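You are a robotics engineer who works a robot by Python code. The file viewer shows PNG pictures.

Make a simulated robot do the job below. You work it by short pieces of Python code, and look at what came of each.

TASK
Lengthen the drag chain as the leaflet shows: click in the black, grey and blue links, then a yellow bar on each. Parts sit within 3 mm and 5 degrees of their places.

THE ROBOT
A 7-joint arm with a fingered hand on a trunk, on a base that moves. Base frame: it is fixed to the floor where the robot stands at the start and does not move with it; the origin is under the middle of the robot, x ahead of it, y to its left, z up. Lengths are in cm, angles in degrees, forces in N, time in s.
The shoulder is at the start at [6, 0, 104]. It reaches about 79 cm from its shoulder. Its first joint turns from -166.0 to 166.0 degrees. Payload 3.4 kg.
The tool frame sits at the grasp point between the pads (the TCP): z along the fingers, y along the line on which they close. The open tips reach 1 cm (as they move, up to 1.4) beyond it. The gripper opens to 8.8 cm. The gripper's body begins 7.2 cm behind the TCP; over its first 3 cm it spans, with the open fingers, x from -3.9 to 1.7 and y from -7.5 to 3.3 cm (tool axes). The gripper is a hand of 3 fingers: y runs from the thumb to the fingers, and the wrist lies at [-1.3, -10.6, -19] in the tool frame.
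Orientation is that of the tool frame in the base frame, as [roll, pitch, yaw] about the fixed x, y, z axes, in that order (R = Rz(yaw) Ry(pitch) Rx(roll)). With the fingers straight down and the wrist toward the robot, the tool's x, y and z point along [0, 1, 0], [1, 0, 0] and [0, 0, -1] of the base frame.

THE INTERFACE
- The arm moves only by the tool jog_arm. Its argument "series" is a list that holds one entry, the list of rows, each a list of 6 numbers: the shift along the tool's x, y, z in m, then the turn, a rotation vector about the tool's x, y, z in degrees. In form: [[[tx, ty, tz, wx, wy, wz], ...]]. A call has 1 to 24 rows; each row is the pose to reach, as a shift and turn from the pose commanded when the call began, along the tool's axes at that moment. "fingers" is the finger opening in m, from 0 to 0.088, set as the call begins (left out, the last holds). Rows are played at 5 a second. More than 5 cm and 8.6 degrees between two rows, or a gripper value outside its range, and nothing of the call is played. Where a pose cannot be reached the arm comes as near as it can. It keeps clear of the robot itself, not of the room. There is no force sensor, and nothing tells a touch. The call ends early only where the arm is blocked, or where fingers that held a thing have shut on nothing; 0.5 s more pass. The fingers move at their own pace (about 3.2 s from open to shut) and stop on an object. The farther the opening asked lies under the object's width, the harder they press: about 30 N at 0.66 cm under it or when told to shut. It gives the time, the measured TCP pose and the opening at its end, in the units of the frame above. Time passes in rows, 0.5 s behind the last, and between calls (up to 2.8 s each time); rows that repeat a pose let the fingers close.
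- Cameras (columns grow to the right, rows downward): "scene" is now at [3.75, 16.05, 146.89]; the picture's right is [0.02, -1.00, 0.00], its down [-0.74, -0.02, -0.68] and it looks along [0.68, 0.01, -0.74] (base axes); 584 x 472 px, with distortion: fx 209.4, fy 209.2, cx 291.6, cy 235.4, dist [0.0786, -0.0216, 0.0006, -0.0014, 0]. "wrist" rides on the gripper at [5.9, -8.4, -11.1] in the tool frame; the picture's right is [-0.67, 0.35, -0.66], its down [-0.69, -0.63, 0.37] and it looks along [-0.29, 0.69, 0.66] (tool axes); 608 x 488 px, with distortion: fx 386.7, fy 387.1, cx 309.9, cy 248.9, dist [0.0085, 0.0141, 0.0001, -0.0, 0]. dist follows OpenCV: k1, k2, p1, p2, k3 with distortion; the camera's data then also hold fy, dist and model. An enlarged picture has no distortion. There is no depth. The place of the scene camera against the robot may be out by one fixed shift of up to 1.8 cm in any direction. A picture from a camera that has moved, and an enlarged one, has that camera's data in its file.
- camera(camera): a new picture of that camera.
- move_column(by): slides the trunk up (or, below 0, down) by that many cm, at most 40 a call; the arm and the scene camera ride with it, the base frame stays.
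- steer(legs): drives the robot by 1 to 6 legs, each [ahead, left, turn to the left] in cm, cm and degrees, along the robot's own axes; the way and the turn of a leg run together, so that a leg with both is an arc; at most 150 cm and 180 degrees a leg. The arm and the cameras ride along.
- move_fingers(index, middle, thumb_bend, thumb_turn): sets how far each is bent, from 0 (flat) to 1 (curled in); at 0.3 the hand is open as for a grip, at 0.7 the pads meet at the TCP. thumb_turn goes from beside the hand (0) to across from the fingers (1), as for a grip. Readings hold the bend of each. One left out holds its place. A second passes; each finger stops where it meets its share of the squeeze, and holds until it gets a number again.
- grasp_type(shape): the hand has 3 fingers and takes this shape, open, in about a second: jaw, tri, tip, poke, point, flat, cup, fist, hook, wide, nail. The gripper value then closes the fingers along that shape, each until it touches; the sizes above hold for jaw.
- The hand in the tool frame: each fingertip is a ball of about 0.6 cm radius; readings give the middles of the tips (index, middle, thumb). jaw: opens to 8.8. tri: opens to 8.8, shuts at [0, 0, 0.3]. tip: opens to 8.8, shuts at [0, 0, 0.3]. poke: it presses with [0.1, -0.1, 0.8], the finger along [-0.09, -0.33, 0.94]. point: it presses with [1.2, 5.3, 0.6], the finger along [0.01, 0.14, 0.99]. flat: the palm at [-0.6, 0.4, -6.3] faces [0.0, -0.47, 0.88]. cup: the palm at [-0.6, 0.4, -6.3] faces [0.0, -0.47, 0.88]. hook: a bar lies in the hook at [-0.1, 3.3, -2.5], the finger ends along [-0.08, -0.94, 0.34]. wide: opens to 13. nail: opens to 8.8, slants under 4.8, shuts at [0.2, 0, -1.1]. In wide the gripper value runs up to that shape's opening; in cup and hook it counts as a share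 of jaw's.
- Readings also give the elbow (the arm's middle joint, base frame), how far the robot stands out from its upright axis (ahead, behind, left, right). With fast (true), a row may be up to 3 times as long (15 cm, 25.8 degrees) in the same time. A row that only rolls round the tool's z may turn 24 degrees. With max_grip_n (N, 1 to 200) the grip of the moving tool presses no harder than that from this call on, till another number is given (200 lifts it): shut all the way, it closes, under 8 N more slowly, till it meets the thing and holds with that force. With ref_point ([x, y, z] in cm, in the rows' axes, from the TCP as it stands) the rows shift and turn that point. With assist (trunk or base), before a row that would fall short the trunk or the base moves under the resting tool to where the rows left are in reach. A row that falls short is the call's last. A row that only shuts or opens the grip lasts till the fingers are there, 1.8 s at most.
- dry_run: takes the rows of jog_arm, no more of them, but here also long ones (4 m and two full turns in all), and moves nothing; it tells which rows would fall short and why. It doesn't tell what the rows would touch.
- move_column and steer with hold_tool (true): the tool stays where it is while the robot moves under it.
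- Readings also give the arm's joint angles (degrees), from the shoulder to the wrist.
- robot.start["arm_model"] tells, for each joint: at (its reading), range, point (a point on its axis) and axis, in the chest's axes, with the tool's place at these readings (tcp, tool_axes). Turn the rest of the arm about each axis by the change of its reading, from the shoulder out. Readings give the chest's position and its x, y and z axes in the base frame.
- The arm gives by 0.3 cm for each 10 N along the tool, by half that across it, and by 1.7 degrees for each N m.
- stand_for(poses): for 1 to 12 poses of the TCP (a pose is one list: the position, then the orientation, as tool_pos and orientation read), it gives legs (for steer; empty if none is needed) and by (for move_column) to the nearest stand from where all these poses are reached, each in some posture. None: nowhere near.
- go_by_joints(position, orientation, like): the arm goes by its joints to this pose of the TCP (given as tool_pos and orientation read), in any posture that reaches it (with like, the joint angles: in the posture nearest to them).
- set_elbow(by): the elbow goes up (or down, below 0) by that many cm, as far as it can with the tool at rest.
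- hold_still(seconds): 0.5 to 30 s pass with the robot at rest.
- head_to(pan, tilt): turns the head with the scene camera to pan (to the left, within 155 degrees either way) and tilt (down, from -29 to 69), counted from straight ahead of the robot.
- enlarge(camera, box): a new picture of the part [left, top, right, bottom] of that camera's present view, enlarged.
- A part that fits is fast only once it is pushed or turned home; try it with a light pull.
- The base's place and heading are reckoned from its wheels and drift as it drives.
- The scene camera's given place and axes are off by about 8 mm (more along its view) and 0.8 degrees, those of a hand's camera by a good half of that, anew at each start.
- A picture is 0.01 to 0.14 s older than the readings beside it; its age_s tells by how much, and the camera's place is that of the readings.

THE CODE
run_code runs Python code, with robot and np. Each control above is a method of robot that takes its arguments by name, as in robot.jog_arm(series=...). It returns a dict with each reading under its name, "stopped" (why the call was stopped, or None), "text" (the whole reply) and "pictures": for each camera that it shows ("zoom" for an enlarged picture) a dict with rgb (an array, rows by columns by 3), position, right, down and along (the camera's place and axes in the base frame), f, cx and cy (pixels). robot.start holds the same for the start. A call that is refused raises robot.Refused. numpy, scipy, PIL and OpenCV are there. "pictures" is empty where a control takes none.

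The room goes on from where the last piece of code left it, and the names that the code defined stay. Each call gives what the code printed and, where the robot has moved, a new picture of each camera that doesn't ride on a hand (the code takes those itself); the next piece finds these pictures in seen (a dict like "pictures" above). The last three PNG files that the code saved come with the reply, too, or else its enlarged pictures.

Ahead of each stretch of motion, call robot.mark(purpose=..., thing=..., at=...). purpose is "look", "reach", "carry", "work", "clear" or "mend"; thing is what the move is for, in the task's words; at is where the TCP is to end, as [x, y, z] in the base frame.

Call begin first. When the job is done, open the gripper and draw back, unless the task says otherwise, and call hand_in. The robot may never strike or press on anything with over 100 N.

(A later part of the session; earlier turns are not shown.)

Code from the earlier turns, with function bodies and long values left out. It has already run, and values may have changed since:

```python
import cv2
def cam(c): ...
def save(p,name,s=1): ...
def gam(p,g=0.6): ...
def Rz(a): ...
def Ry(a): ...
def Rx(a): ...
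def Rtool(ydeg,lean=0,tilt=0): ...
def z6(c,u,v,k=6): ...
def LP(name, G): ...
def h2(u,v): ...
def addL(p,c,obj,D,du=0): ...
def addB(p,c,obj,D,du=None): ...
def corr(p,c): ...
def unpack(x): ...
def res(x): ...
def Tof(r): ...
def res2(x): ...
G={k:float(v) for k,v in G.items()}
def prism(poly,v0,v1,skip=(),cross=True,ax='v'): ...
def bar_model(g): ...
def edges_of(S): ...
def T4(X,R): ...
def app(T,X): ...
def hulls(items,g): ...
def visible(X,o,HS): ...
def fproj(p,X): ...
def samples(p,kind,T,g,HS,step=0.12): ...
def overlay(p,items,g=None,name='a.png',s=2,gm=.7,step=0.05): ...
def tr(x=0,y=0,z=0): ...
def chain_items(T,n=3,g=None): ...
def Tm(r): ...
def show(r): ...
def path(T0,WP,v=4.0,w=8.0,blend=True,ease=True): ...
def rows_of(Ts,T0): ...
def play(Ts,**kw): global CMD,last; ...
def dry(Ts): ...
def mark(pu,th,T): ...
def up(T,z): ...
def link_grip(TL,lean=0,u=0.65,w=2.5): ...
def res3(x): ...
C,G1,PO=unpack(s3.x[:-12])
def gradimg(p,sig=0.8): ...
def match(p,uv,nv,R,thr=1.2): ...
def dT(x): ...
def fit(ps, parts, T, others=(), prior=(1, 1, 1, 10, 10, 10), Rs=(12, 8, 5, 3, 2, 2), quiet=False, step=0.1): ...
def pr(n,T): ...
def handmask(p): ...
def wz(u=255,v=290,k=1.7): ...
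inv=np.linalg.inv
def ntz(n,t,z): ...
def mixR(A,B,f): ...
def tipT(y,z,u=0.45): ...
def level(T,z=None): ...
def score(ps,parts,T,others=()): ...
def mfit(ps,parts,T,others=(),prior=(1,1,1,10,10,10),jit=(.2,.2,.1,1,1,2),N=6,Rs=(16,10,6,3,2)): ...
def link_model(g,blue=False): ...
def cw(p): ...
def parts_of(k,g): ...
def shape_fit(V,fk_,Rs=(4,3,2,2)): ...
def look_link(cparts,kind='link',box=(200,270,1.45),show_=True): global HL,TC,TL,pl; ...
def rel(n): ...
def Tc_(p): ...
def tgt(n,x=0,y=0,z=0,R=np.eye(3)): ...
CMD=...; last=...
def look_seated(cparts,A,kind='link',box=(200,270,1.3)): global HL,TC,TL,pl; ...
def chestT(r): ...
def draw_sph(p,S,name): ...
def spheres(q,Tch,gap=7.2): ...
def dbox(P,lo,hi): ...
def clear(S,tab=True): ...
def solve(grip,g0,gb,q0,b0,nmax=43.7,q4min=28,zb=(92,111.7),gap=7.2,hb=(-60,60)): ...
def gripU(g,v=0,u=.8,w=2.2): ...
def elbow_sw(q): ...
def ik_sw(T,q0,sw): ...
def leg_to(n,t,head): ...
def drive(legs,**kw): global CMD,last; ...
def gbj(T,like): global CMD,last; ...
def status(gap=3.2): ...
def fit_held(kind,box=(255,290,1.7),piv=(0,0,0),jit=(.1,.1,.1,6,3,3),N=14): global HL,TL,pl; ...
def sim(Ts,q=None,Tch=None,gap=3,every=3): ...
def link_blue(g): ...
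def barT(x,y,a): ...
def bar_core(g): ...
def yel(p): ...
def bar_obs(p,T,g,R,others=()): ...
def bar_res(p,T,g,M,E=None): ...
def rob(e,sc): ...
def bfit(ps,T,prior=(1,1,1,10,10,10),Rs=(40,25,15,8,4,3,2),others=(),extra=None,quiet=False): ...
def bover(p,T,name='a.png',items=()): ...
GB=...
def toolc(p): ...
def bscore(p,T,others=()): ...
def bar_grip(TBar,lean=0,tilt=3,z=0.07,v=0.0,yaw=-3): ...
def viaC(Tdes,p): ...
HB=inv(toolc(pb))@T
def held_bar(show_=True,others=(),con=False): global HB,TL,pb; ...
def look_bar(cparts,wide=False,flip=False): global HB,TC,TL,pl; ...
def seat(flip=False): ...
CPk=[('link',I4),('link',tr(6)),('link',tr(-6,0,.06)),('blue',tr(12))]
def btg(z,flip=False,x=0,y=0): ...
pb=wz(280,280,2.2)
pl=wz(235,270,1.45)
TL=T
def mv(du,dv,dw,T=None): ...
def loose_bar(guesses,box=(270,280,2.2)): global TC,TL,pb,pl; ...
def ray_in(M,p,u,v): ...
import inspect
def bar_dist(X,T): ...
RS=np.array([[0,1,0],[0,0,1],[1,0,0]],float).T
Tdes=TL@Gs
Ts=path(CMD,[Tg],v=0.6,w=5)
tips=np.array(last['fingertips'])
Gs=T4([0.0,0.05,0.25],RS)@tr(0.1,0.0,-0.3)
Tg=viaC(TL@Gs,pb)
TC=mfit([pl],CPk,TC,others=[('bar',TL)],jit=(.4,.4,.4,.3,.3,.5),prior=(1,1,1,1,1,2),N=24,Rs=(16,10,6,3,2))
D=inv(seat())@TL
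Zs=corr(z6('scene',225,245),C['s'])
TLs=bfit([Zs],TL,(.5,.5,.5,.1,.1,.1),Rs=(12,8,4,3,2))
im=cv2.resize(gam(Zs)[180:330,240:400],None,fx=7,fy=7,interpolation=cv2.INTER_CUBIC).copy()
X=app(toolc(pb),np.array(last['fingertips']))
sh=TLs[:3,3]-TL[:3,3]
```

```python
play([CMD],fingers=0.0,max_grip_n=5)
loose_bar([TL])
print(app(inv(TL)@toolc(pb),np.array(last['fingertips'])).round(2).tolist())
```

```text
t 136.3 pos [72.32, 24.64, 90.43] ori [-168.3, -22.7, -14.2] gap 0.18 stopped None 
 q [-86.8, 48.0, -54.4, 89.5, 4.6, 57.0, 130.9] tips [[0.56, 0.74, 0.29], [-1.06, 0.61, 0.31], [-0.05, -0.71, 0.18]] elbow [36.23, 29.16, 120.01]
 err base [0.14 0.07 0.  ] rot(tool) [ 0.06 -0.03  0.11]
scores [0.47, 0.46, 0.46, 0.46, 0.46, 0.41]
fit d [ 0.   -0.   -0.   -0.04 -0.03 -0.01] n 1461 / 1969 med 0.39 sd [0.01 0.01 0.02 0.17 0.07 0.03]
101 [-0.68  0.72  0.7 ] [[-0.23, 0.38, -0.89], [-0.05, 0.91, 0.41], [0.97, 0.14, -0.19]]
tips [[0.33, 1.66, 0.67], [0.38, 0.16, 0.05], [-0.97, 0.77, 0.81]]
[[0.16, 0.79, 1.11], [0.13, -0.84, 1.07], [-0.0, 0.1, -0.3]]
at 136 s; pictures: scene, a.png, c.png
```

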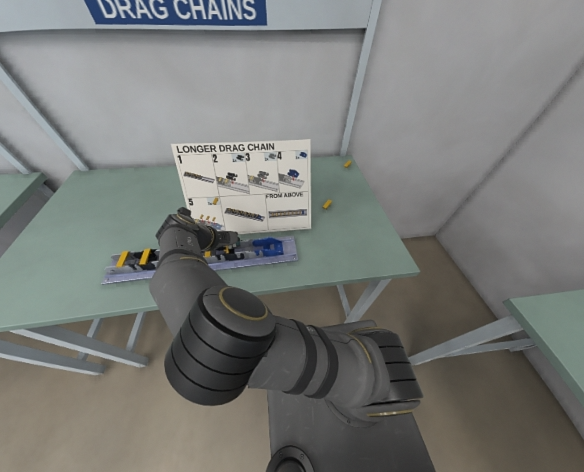

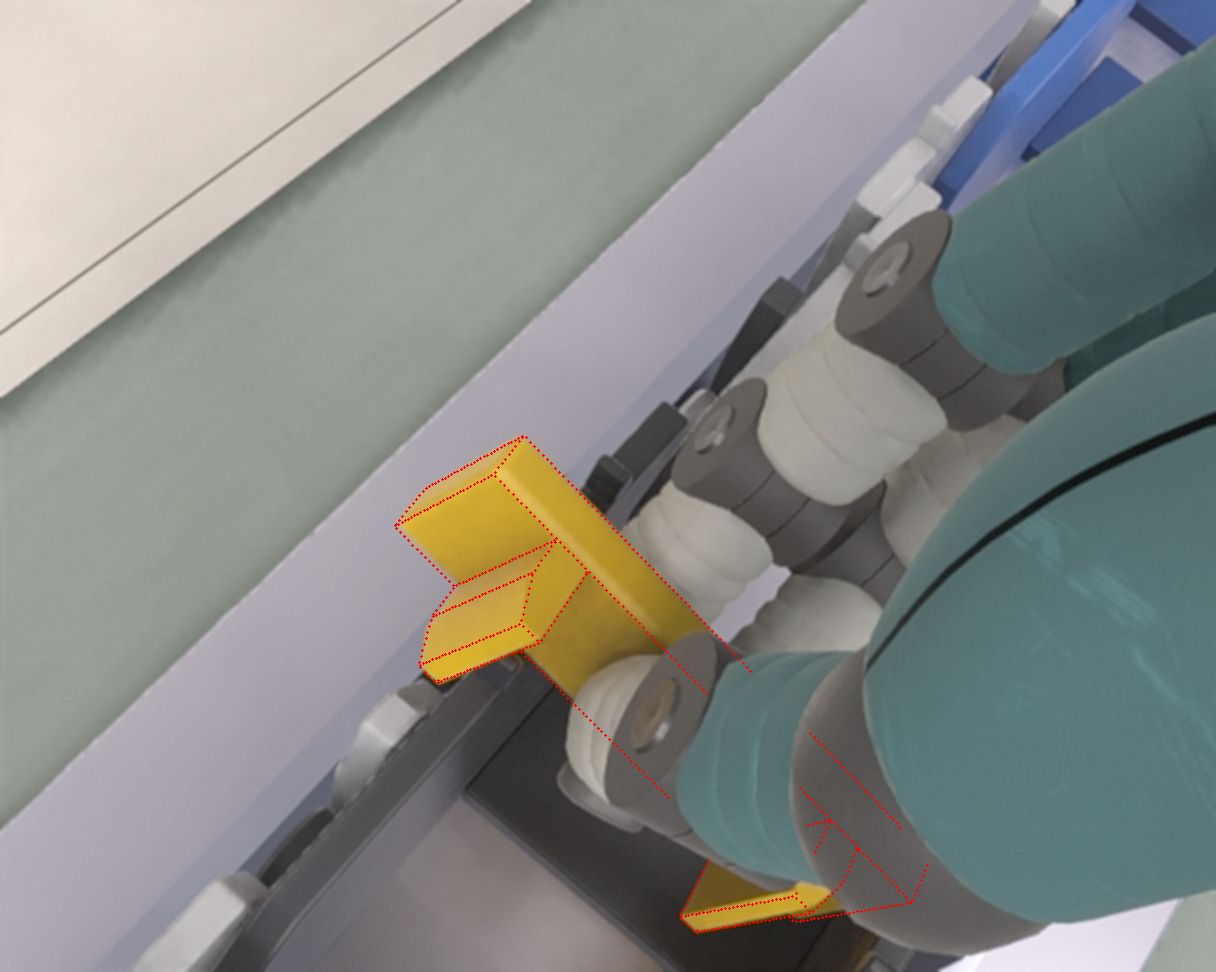

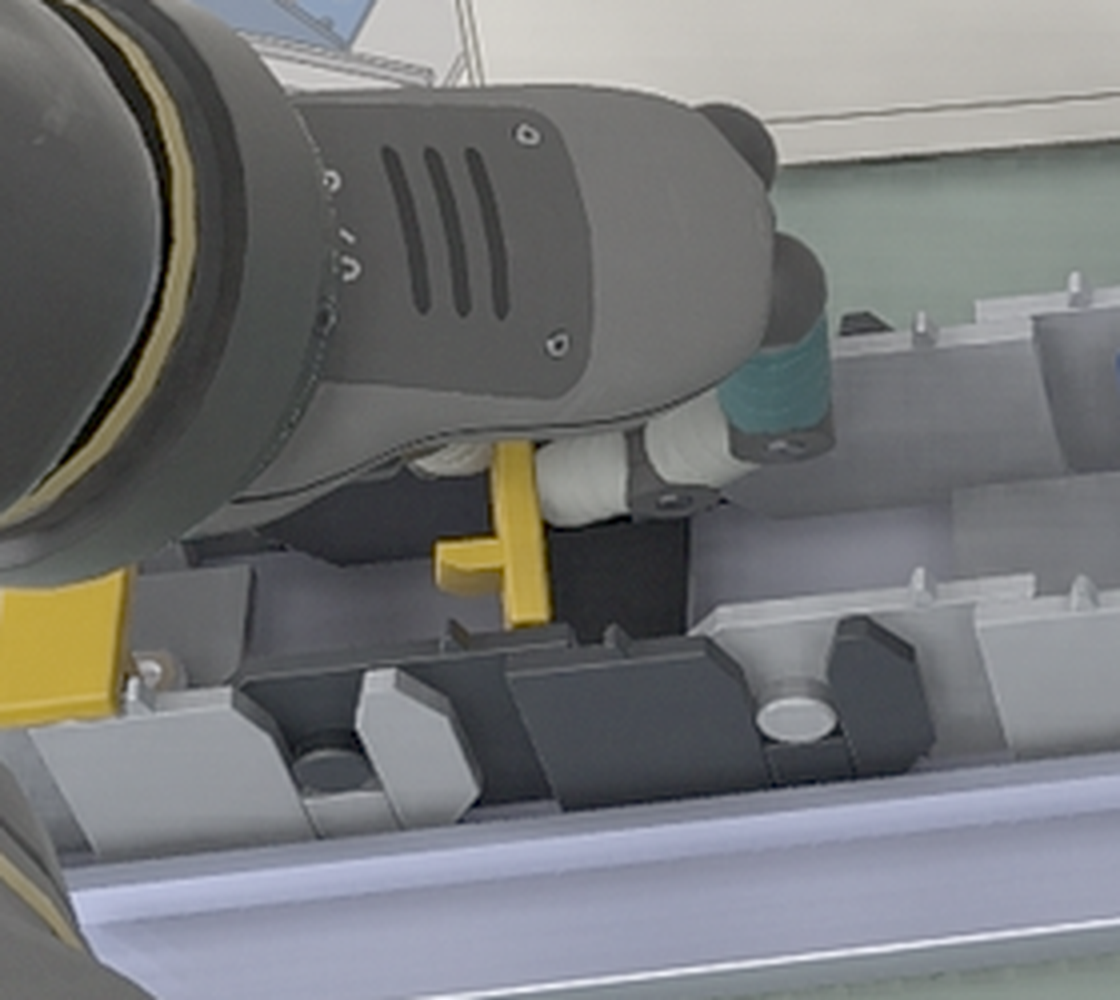

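```python
def held_side(show_=True,con=True):
    global HB,pb,TL
    pb=wz(270,295,2.4);Tt=toolc(pb);tips=app(Tt,np.array(last['fingertips']))
    def ex(T):
        u=app(inv(T),tips)[:,2];return [((0.6*u[0]+0.4*u[1]+u[2])/2-G['bt']/2)/0.03]
    TL=bfit([pb],Tt@HB,(1,1,1,10,15,15),Rs=(25,15,8,4,3,2),extra=ex if con else None);HB=inv(Tt)@TL;print(HB.round(3)[:3]);print(app(inv(TL),tips).round(2).tolist())
    if show_: overlay(pb,[('bar',TL)])
HB=inv(toolc(pb))@TL
held_side()
def tilted(phi,du=0,ue=0.7,w=0): return seat()@tr(du+ue,0,w)@T4([0,0,0],Ry(90-phi))@tr(-G['bw'],0,0)
for du in (0,6,12):
  for phi in (25,33,40):
    Tp=tilted(phi,du)@inv(HB);print(du,phi)
    sim(path(CMD,[up(CMD,2),up(Tp,1.5),Tp]),every=100)
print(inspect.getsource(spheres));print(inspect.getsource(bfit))
```

```text
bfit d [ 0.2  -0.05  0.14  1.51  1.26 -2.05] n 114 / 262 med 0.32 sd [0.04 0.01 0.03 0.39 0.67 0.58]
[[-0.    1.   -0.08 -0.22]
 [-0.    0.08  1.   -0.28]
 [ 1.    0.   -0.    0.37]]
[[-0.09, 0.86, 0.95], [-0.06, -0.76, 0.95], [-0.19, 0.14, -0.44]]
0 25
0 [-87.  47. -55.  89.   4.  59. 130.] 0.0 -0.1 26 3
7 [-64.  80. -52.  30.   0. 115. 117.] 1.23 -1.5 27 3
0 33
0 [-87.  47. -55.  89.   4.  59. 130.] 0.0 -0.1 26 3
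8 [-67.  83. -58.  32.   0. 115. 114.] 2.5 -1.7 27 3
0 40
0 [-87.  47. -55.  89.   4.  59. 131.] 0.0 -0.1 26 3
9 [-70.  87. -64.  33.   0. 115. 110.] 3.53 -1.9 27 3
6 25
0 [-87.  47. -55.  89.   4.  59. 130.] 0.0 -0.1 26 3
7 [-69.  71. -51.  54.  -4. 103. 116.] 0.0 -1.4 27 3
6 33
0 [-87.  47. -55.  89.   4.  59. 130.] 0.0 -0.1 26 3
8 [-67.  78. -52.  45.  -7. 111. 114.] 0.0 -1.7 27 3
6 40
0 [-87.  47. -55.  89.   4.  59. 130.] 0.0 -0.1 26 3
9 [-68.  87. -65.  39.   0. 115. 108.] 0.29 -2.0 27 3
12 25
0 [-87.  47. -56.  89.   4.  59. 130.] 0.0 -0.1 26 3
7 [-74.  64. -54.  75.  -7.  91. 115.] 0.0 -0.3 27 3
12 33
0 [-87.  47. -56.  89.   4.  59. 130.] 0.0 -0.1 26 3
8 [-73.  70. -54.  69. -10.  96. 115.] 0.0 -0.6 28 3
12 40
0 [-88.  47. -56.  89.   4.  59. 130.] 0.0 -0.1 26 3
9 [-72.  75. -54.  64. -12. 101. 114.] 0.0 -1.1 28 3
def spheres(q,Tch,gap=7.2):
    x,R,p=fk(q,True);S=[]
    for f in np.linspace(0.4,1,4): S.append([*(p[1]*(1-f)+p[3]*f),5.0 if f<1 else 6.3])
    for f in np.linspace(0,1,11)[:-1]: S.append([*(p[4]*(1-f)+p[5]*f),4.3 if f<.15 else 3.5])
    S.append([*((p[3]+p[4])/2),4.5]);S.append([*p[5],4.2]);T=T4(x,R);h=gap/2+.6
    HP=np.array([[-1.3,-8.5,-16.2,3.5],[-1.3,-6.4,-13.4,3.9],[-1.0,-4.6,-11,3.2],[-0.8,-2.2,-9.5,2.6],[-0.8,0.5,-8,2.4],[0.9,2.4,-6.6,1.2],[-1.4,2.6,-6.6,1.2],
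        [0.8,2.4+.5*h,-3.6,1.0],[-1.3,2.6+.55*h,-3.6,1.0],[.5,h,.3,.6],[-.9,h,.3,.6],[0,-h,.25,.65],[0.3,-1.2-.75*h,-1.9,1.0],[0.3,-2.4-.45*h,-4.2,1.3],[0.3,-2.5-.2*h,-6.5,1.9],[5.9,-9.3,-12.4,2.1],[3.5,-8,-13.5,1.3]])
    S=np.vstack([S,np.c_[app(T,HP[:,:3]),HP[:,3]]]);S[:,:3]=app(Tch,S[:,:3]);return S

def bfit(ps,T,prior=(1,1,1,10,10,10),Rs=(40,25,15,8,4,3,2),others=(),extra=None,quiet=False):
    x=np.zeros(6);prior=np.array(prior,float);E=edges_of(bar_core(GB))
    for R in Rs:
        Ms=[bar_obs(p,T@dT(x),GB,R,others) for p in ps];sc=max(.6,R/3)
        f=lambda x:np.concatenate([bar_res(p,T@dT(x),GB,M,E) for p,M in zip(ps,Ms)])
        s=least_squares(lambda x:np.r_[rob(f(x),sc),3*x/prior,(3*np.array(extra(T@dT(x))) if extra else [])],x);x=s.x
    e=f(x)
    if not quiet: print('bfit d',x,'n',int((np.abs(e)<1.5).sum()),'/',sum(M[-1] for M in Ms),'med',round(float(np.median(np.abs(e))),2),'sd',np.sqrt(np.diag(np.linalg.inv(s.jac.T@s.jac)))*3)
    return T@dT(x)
at 136 s; pictures: a.png
```

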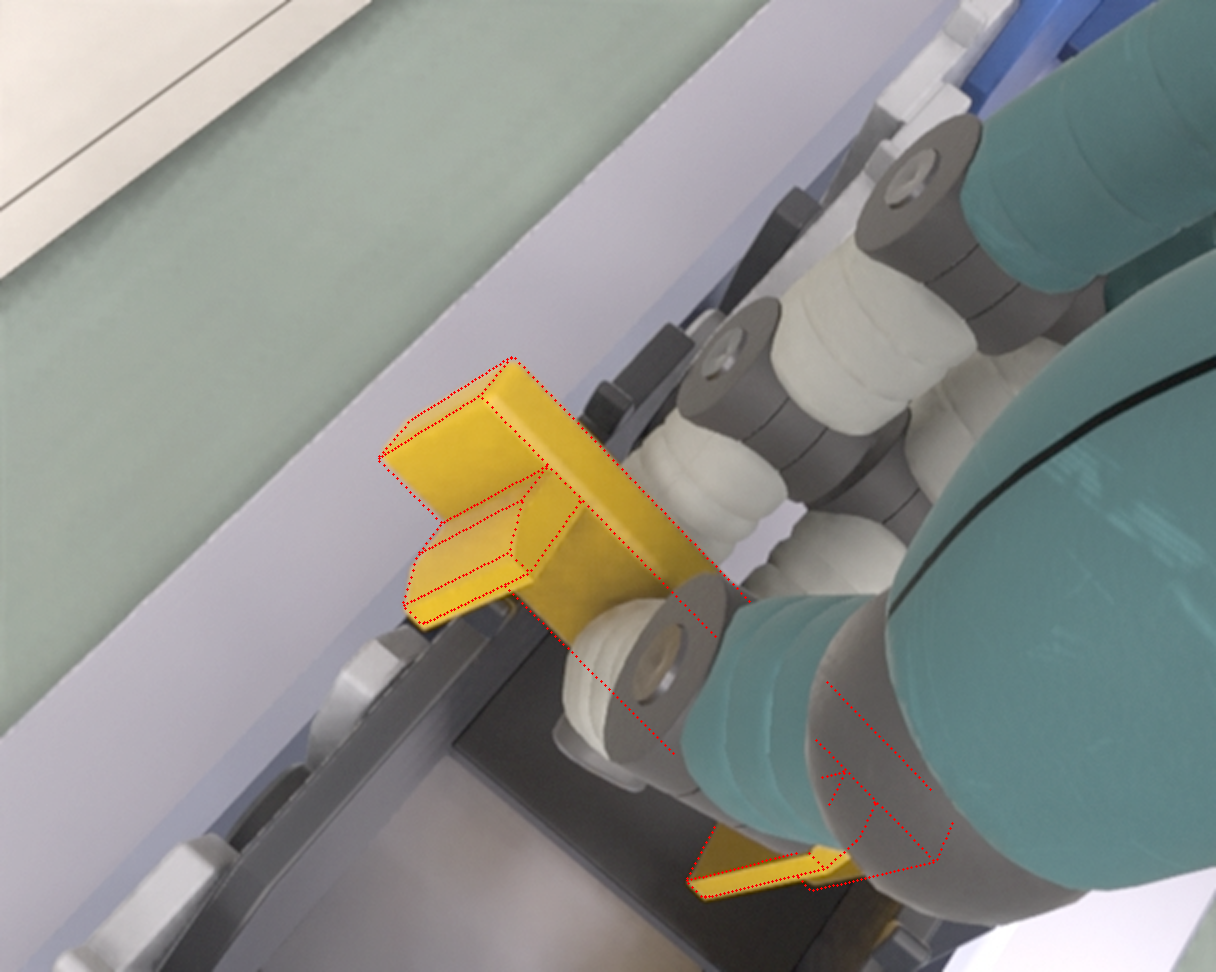

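```python
Tp=tilted(42,12,w=1.5)@inv(HB)
W1=mv(0,0.15,0.8);W2=mixR(mv(1.0,-0.1,2.4),Tp,0.1) if False else mv(0.6,0.1,2.3)
Ts=[mv(0,.05,.3),W1]+path(W1,[W2,mv(-1.5,0,0.6,Tp),Tp],v=2.0,w=6.5)
for T in Ts: print(app(inv(seat())@T@HB,np.array([[sx*.77,sy*yy,z] for sx in(-1,1) for sy in (-1,1) for yy,z in ((2.67,0),(2.67,.5),(1.9,-.79))]))[:,2].min().round(2),end=' ')
dry(Ts)
mark('carry','yellow bar',Tp)
play(Ts)
status()
save(cam('wrist')['rgb'],'w.png',2)
held_side()
```

```text
-0.89 -0.39 0.48 1.13 1.25 1.34 1.42 1.46 1.46 1.47 1.5 1.53 1.32 0.97 14 every row is in reach
fingertips at the last pose, as now bent (base frame): [[67.6, 12.6, 92.2], [66.1, 13.1, 92.3], [67.4, 13.8, 91.4]]
t 139.7 pos [67.15, 13.54, 91.98] ori [138.1, 3.2, -17.3] gap 0.02 stopped None 
 q [-72.3, 74.2, -54.2, 63.2, -14.6, 102.8, 113.0] tips [[0.62, 0.66, 0.32], [-1.0, 0.63, 0.41], [0.02, -0.7, 0.28]] elbow [43.4, 29.98, 109.31]
 err base [-0.04  0.14 -0.04] rot(tool) [ 0.15  0.23 -0.24]
swivel 52.0 clear -0.5 27 3 tcp [58.09 36.3  91.98]
bfit d [ 0.04 -0.01 -0.05 -0.71  2.12  1.71] n 130 / 259 med 0.42 sd [0.03 0.01 0.02 0.27 0.73 0.4 ]
[[ 0.03  1.   -0.07 -0.23]
 [-0.04  0.07  1.   -0.33]
 [ 1.   -0.03  0.04  0.42]]
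[[-0.11, 0.91, 0.92], [-0.06, -0.71, 1.01], [-0.12, 0.22, -0.39]]
at 140 s; pictures: scene, w.png, a.png
```

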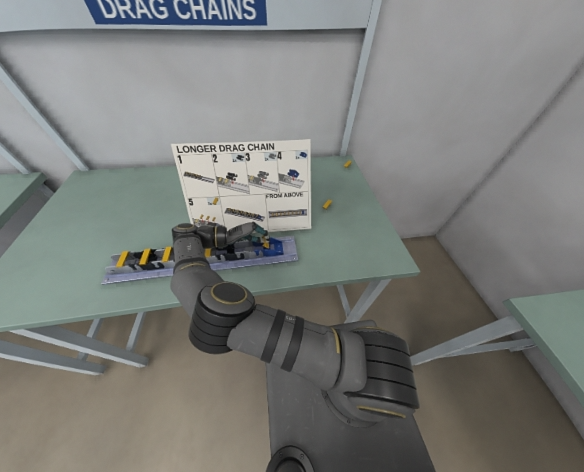

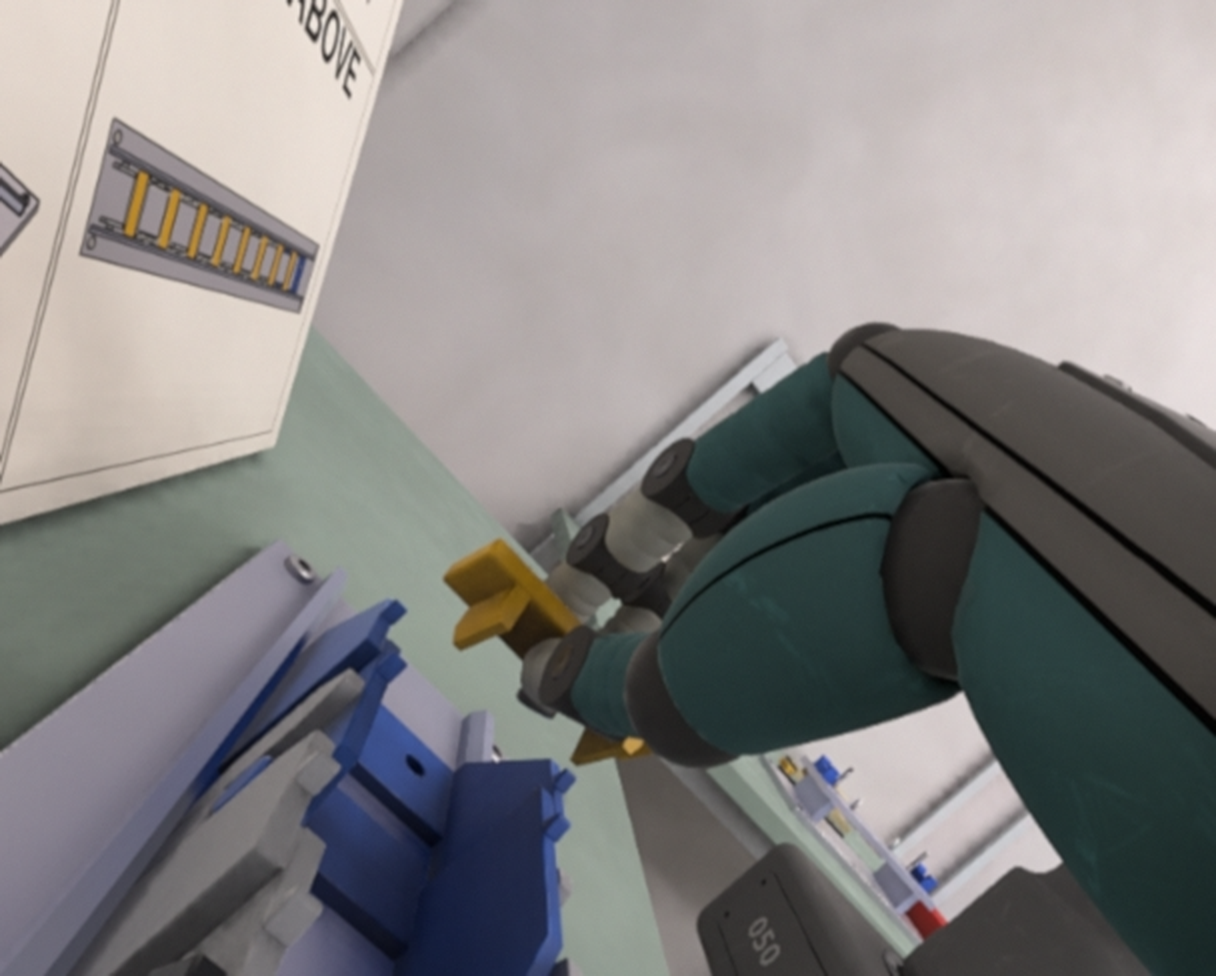

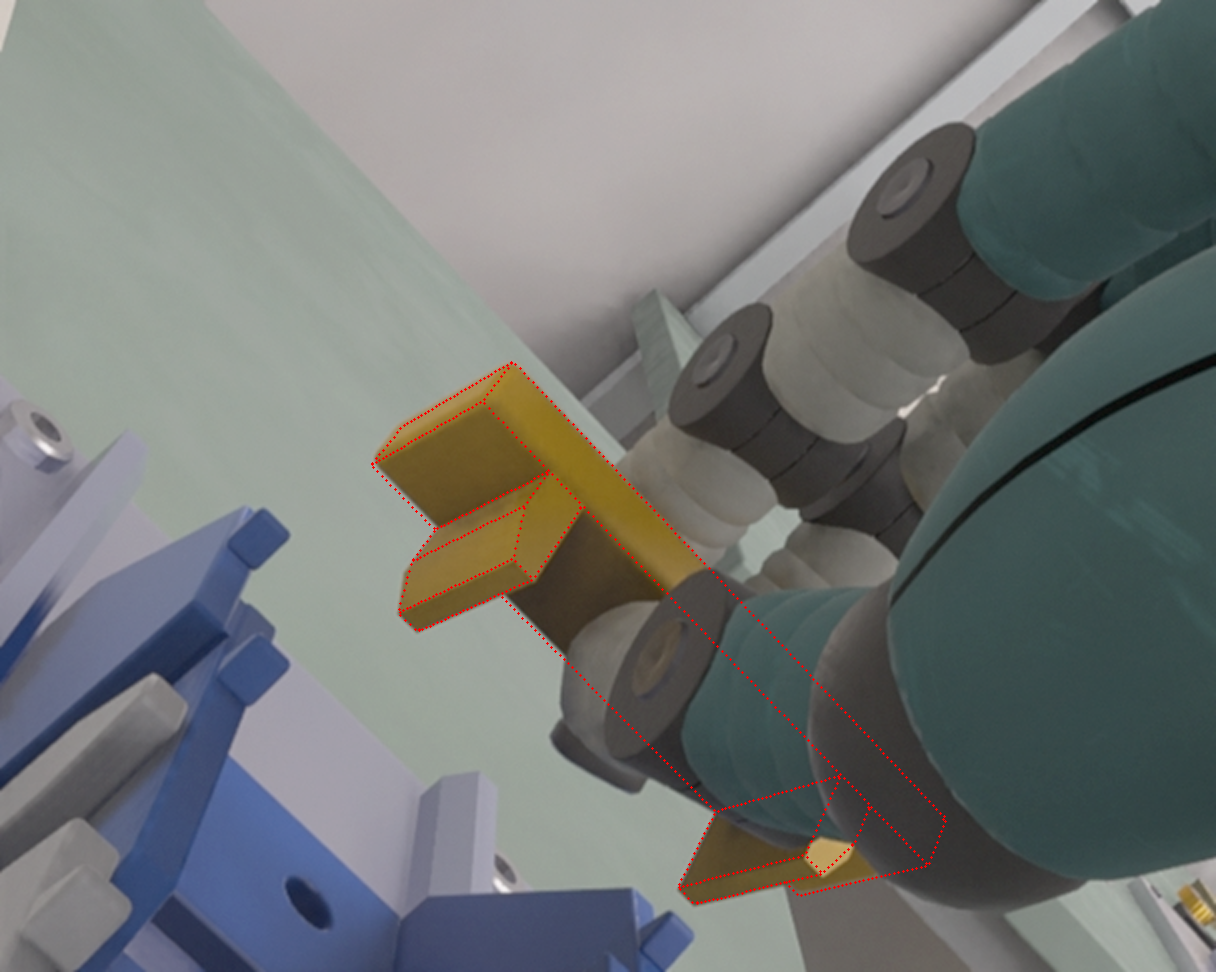

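```python
TCk=TC.copy();TC=TC@tr(12,0,0)
CPb=[('blue',np.eye(4)),('link',tr(-6,0,0)),('link',tr(-12,0,0))]
print(GB)
def rel_side(T,Tc):
    D=inv(Tc@tr(0,0,G['H']))@T;e=app(D,np.array([[G['bw'],-2.3,0],[G['bw'],0,0],[G['bw'],2.3,0],[0,0,-.4]]))
    print('lower edge near/mid/far, legs mid',e.round(2).tolist(),'tilt',np.degrees(np.arcsin(D[2,2])).round(1),'yaw',np.degrees(-D[0,1]).round(1),'lean',np.degrees(D[2,1]).round(1));return D
def look_side(wide=False):
    global TC,pl,Zs,TLs,TCs
    held_side(False)
    pl=wz(215,335,1.6)
    TC=mfit([pl],CPb,TC,others=[('bar',TL)],jit=(.4,.4,.3,.2,.2,.5) if wide else (.1,.1,.1,.2,.2,.3),prior=(1,1,1,1,1,2),N=24 if wide else 8,Rs=(16,10,6,3,2) if wide else (10,6,3,2));pr('link',TC)
    D=rel_side(TL,TC);bover(pl,TL,items=[(k,TC@A) for k,A in CPb])
    Zs=corr(z6('scene',255,250),C['s']);save(gam(Zs)[110:360,200:480],'c.png',4);return D
D=look_side(True)
```

```text
{'bl': 2.681092905707409, 'bw': 0.7934481281024007, 'bt': 0.5106824031719636, 'lh': 0.7797433458418004, 'l0': 1.5310317404146274, 'l1': 1.931471680560337, 'l2': 1.7912706896746584, 'l3': 0.4094463997026021, 'lw': 0.7596503528108179, 'r': 0.09100597830474452, 'r2': 0.03790184922162818}
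bfit d [ 0.    0.    0.    0.01  0.04 -0.02] n 131 / 258 med 0.41 sd [0.03 0.01 0.02 0.28 0.74 0.41]
[[ 0.03  1.   -0.07 -0.23]
 [-0.04  0.07  1.   -0.33]
 [ 1.   -0.03  0.04  0.42]]
[[-0.11, 0.91, 0.92], [-0.06, -0.71, 1.01], [-0.12, 0.22, -0.4]]
scores [0.67, 0.67, 0.67, 0.67, 0.43, 0.4, 0.35, 0.31, 0.3, 0.29, 0.29, 0.28, 0.27, 0.26, 0.26, 0.25, 0.25, 0.22, 0.21, 0.21, 0.18, 0.18, 0.17, 0.16]
fit d [-0.   -0.    0.   -0.02  0.02  0.  ] n 1092 / 1146 med 0.44 sd [0.01 0.   0.01 0.07 0.06 0.03]
link [67.15 13.73 86.03] [   0.16    0.14 -111.37]
lower edge near/mid/far, legs mid [[0.72, -2.56, 1.38], [0.64, -0.26, 1.39], [0.56, 2.04, 1.4], [-0.16, -0.29, 1.73]] tilt 40.0 yaw 2.0 lean 0.3
at 140 s; pictures: a.png, c.png
```

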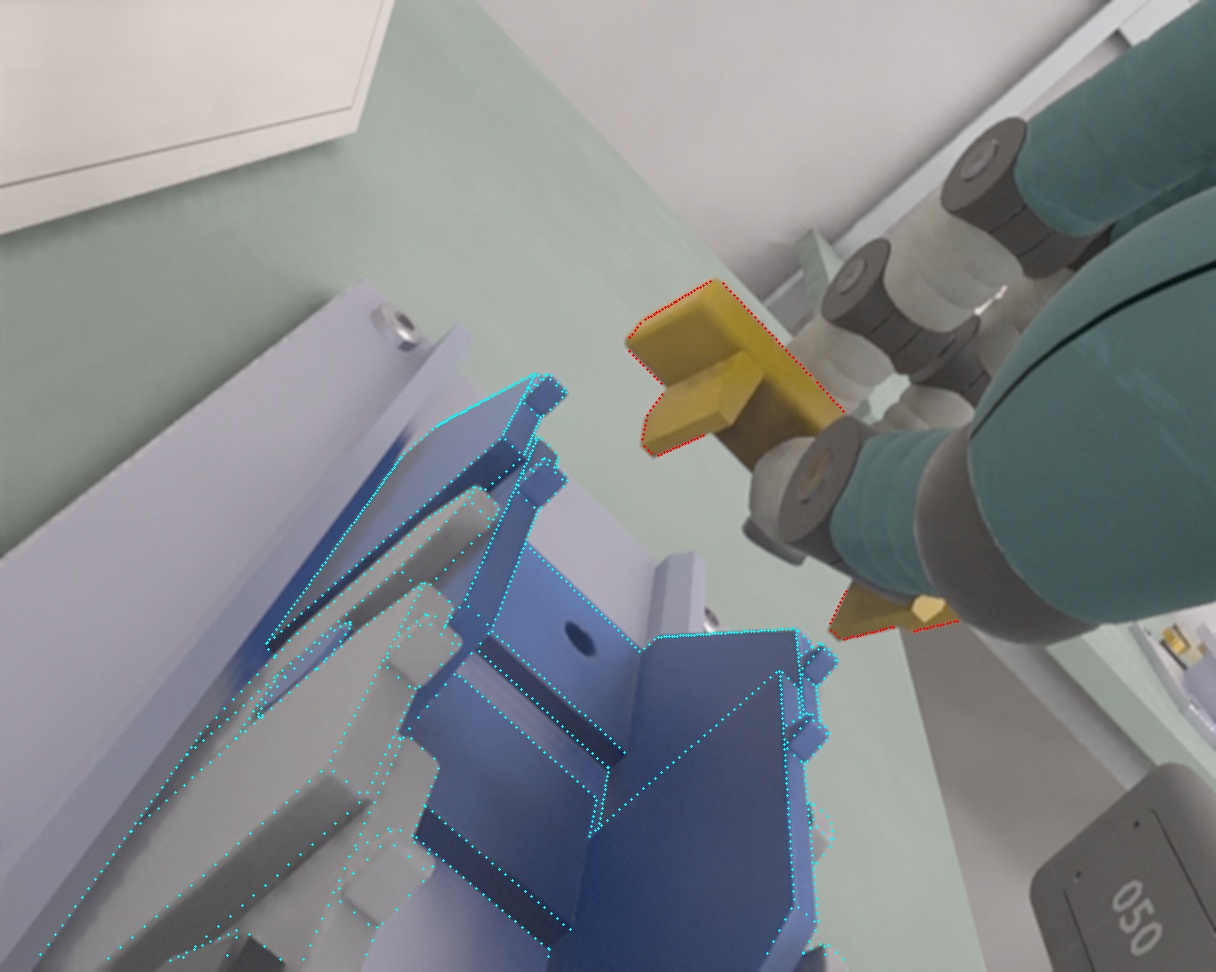

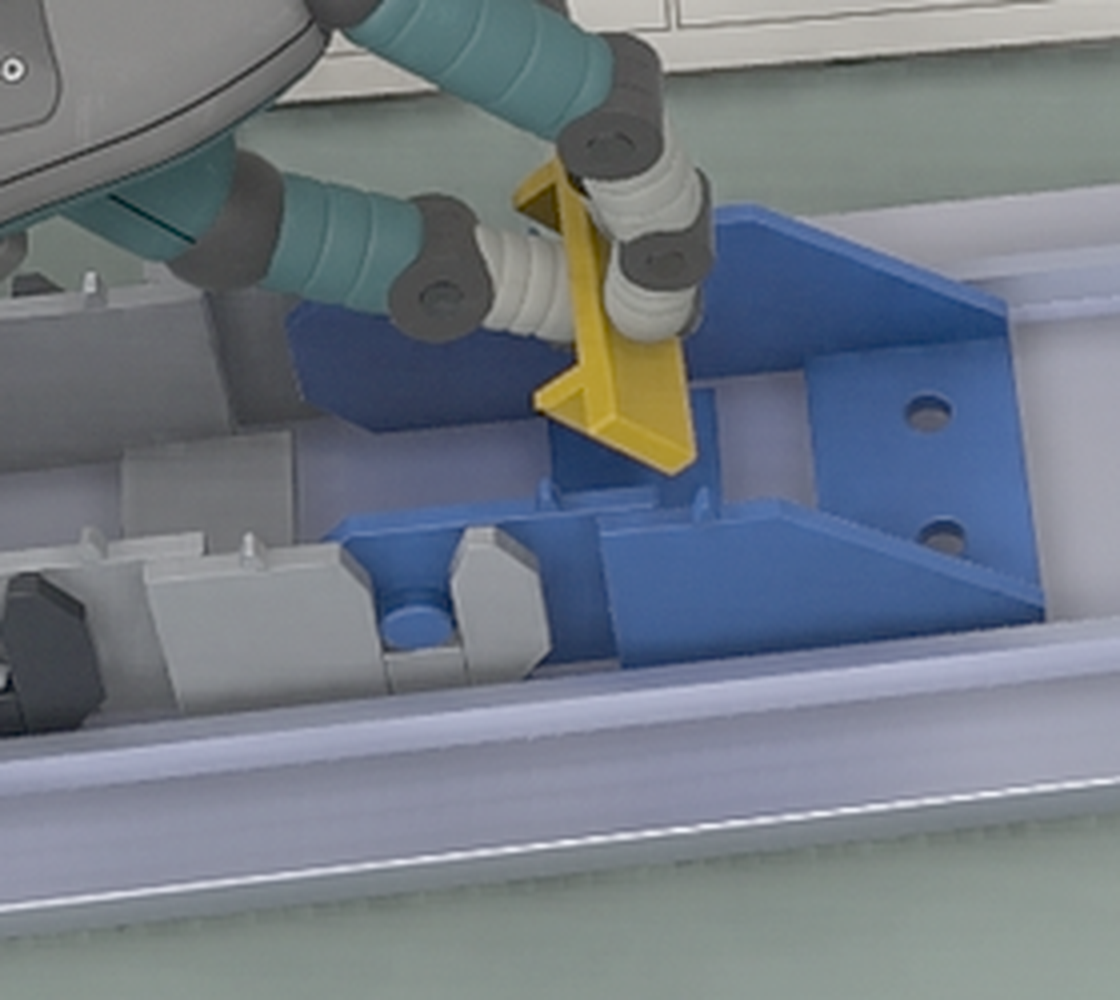

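```python
def both_fit():
    global TL,HB
    TCs=mfit([Zs],CPb,TC,others=[('bar',TL)],jit=(.3,.3,.1,.1,.1,.2),prior=(.5,.5,.15,.3,.3,1),N=12,Rs=(8,5,3,2))
    A=TC@inv(TCs);Z=dict(Zs);Z['position']=app(A,np.array(Zs['position'])[None])[0]
    for k in ('right','down','along'): Z[k]=A[:3,:3]@np.array(Zs[k])
    T=bfit([pb,Z],TL,(1,1,1,10,15,15),Rs=(8,4,3,2));return T
rel_side(both_fit(),TC)
Tn=tilted(40.5,0,ue=0.68,w=0.62)@inv(TL)@CMD
mark('carry','yellow bar',tilted(40.5,0,ue=0.7,w=0.15)@inv(TL)@CMD)
play(path(CMD,[Tn],v=0.35,w=2))
D=look_side();rel_side(both_fit(),TC);
```

```text
scores [0.63, 0.63, 0.63, 0.63, 0.63, 0.43, 0.43, 0.26, 0.26, 0.24, 0.24, 0.24]
fit d [ 0.01 -0.04  0.05  0.05 -0.03 -0.04] n 2613 / 2987 med 0.35 sd [0.01 0.04 0.05 0.11 0.09 0.07]
bfit d [-0.09  0.04 -0.08 -0.49 -0.13  0.5 ] n 267 / 469 med 0.25 sd [0.01 0.01 0.01 0.21 0.8  0.31]
lower edge near/mid/far, legs mid [[0.63, -2.51, 1.4], [0.52, -0.21, 1.41], [0.42, 2.08, 1.43], [-0.28, -0.25, 1.75]] tilt 40.1 yaw 2.7 lean 0.4
t 140.9 pos [67.6, 13.31, 91.32] ori [137.4, 3.4, -19.5] gap 0.02 stopped None 
 q [-69.3, 76.9, -53.6, 58.4, -13.8, 105.8, 113.1] tips [[0.62, 0.66, 0.32], [-0.83, 0.66, 0.43], [0.02, -0.7, 0.28]] elbow [44.06, 28.95, 107.99]
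 err base [0.16 0.05 0.07] rot(tool) [-0.03  0.24 -0.01]
bfit d [0.04 0.01 0.01 0.39 0.42 0.45] n 111 / 258 med 0.43 sd [0.04 0.01 0.03 0.33 0.76 0.6 ]
[[ 0.04  1.   -0.07 -0.21]
 [-0.04  0.08  1.   -0.32]
 [ 1.   -0.03  0.04  0.46]]
[[-0.15, 0.91, 0.91], [-0.09, -0.54, 1.02], [-0.15, 0.21, -0.4]]
scores [0.62, 0.62, 0.62, 0.62, 0.62, 0.62, 0.56, 0.33]
fit d [-0.01  0.    0.    0.03  0.01  0.  ] n 988 / 1080 med 0.48 sd [0.02 0.01 0.01 0.07 0.06 0.04]
link [67.22 13.69 85.97] [   0.24   -0.07 -111.39]
lower edge near/mid/far, legs mid [[0.77, -2.16, 0.56], [0.78, 0.14, 0.58], [0.78, 2.44, 0.61], [-0.03, 0.14, 0.92]] tilt 40.1 yaw -0.1 lean 0.7
scores [0.63, 0.63, 0.63, 0.63, 0.63, 0.44, 0.43, 0.43, 0.27, 0.27, 0.26, 0.25]
fit d [ 0.   -0.02  0.03 -0.    0.04  0.  ] n 2623 / 2972 med 0.35 sd [0.01 0.04 0.05 0.11 0.09 0.07]
bfit d [-0.11  0.04 -0.09 -0.8  -0.42  0.76] n 257 / 465 med 0.26 sd [0.01 0.01 0.01 0.21 0.81 0.45]
lower edge near/mid/far, legs mid [[0.68, -2.11, 0.59], [0.64, 0.19, 0.62], [0.6, 2.49, 0.65], [-0.17, 0.17, 0.94]] tilt 40.5 yaw 1.0 lean 0.7
at 141 s; pictures: scene, a.png, c.png
```

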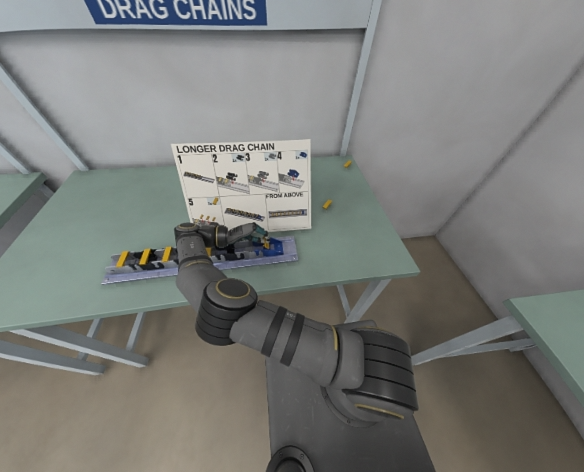

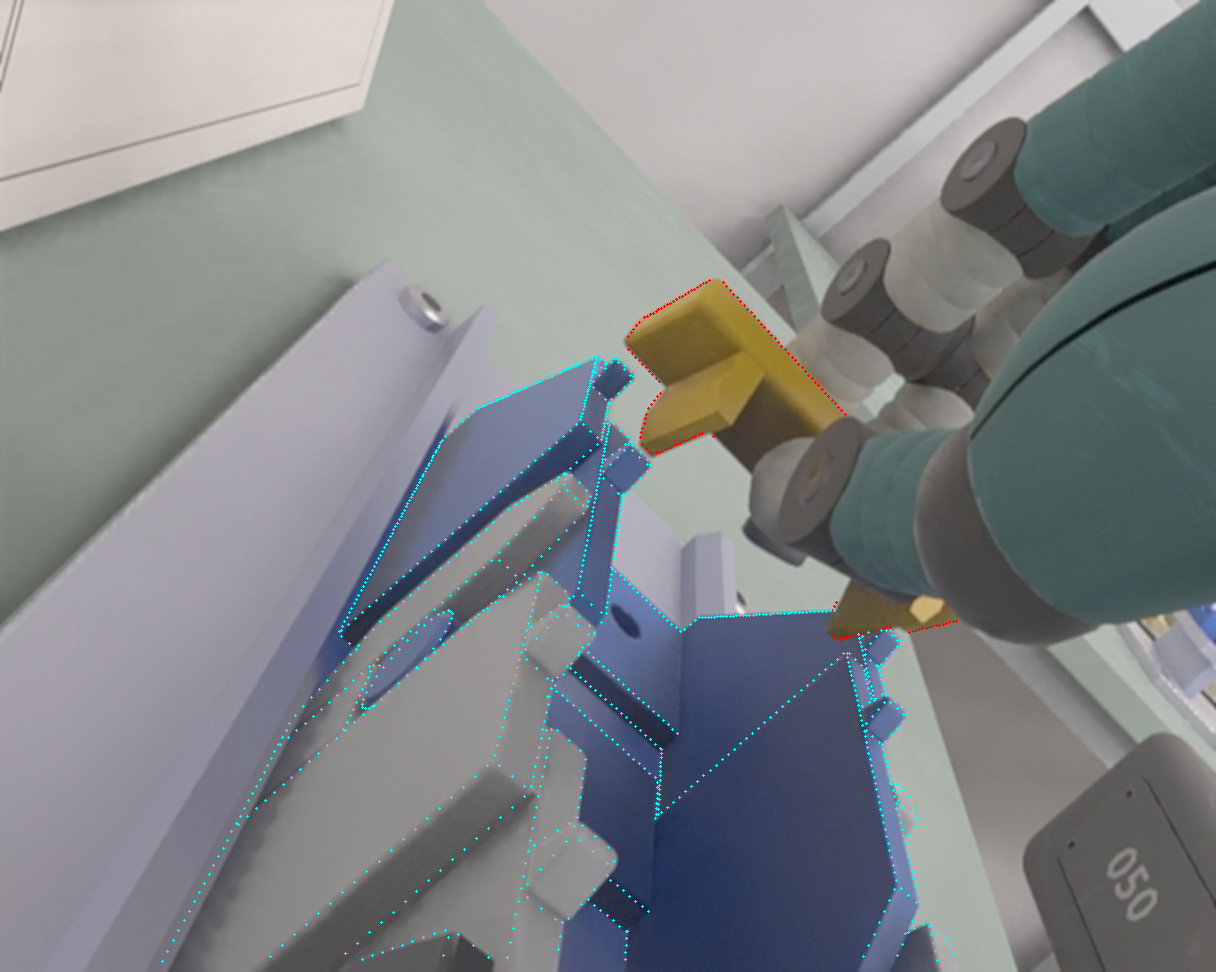

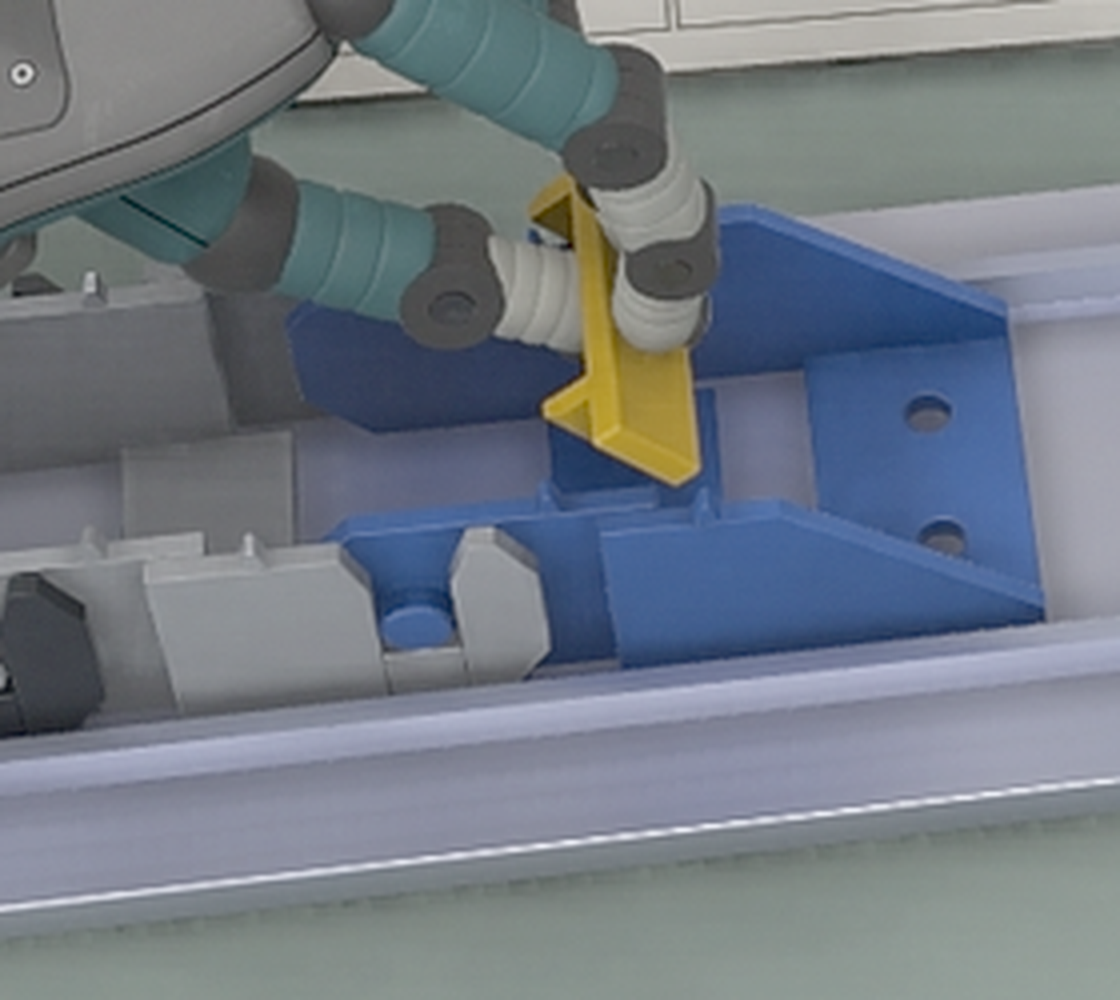

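```python
Tn=mv(0.03,-0.15,-0.44)
play([mv(.02,-.13,-.12),mv(.03,-.15,-.3),Tn])
D=look_side();rel_side(both_fit(),TC);
```

```text
t 141.6 pos [67.46, 13.21, 90.87] ori [137.4, 3.4, -19.6] gap 0.02 stopped None 
 q [-69.5, 77.0, -53.5, 59.0, -13.6, 105.4, 113.5] tips [[0.62, 0.66, 0.32], [-0.83, 0.66, 0.43], [0.02, -0.7, 0.28]] elbow [44.15, 29.13, 108.23]
 err base [ 0.17 -0.08  0.06] rot(tool) [-0.02  0.17  0.06]
bfit d [-0.01 -0.01  0.01  0.13 -0.07 -0.11] n 94 / 258 med 0.34 sd [0.04 0.01 0.03 0.35 0.78 0.6 ]
[[ 0.04  1.   -0.08 -0.22]
 [-0.04  0.08  1.   -0.31]
 [ 1.   -0.03  0.04  0.45]]
[[-0.14, 0.92, 0.9], [-0.08, -0.53, 1.01], [-0.15, 0.21, -0.41]]
scores [0.61, 0.61, 0.6, 0.6, 0.6, 0.6, 0.49, 0.45]
fit d [ 0.   -0.    0.    0.01 -0.01 -0.02] n 978 / 1081 med 0.47 sd [0.02 0.01 0.01 0.07 0.06 0.04]
link [67.3  13.65 85.98] [   0.22   -0.05 -111.31]
lower edge near/mid/far, legs mid [[0.89, -2.29, 0.24], [0.9, 0.01, 0.27], [0.91, 2.31, 0.3], [0.09, 0.01, 0.61]] tilt 40.1 yaw -0.3 lean 0.8
scores [0.61, 0.61, 0.61, 0.61, 0.61, 0.43, 0.43, 0.42, 0.41, 0.29, 0.28, 0.25]
fit d [ 0.   -0.01  0.02  0.01  0.03  0.01] n 2595 / 2947 med 0.38 sd [0.01 0.04 0.05 0.11 0.1  0.07]
bfit d [-0.11  0.04 -0.09 -0.82 -0.42  0.84] n 230 / 466 med 0.27 sd [0.01 0.01 0.01 0.22 0.76 0.5 ]
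lower edge near/mid/far, legs mid [[0.8, -2.24, 0.27], [0.76, 0.06, 0.3], [0.73, 2.36, 0.34], [-0.04, 0.04, 0.63]] tilt 40.6 yaw 0.9 lean 0.9
at 142 s; pictures: scene, a.png, c.png
```

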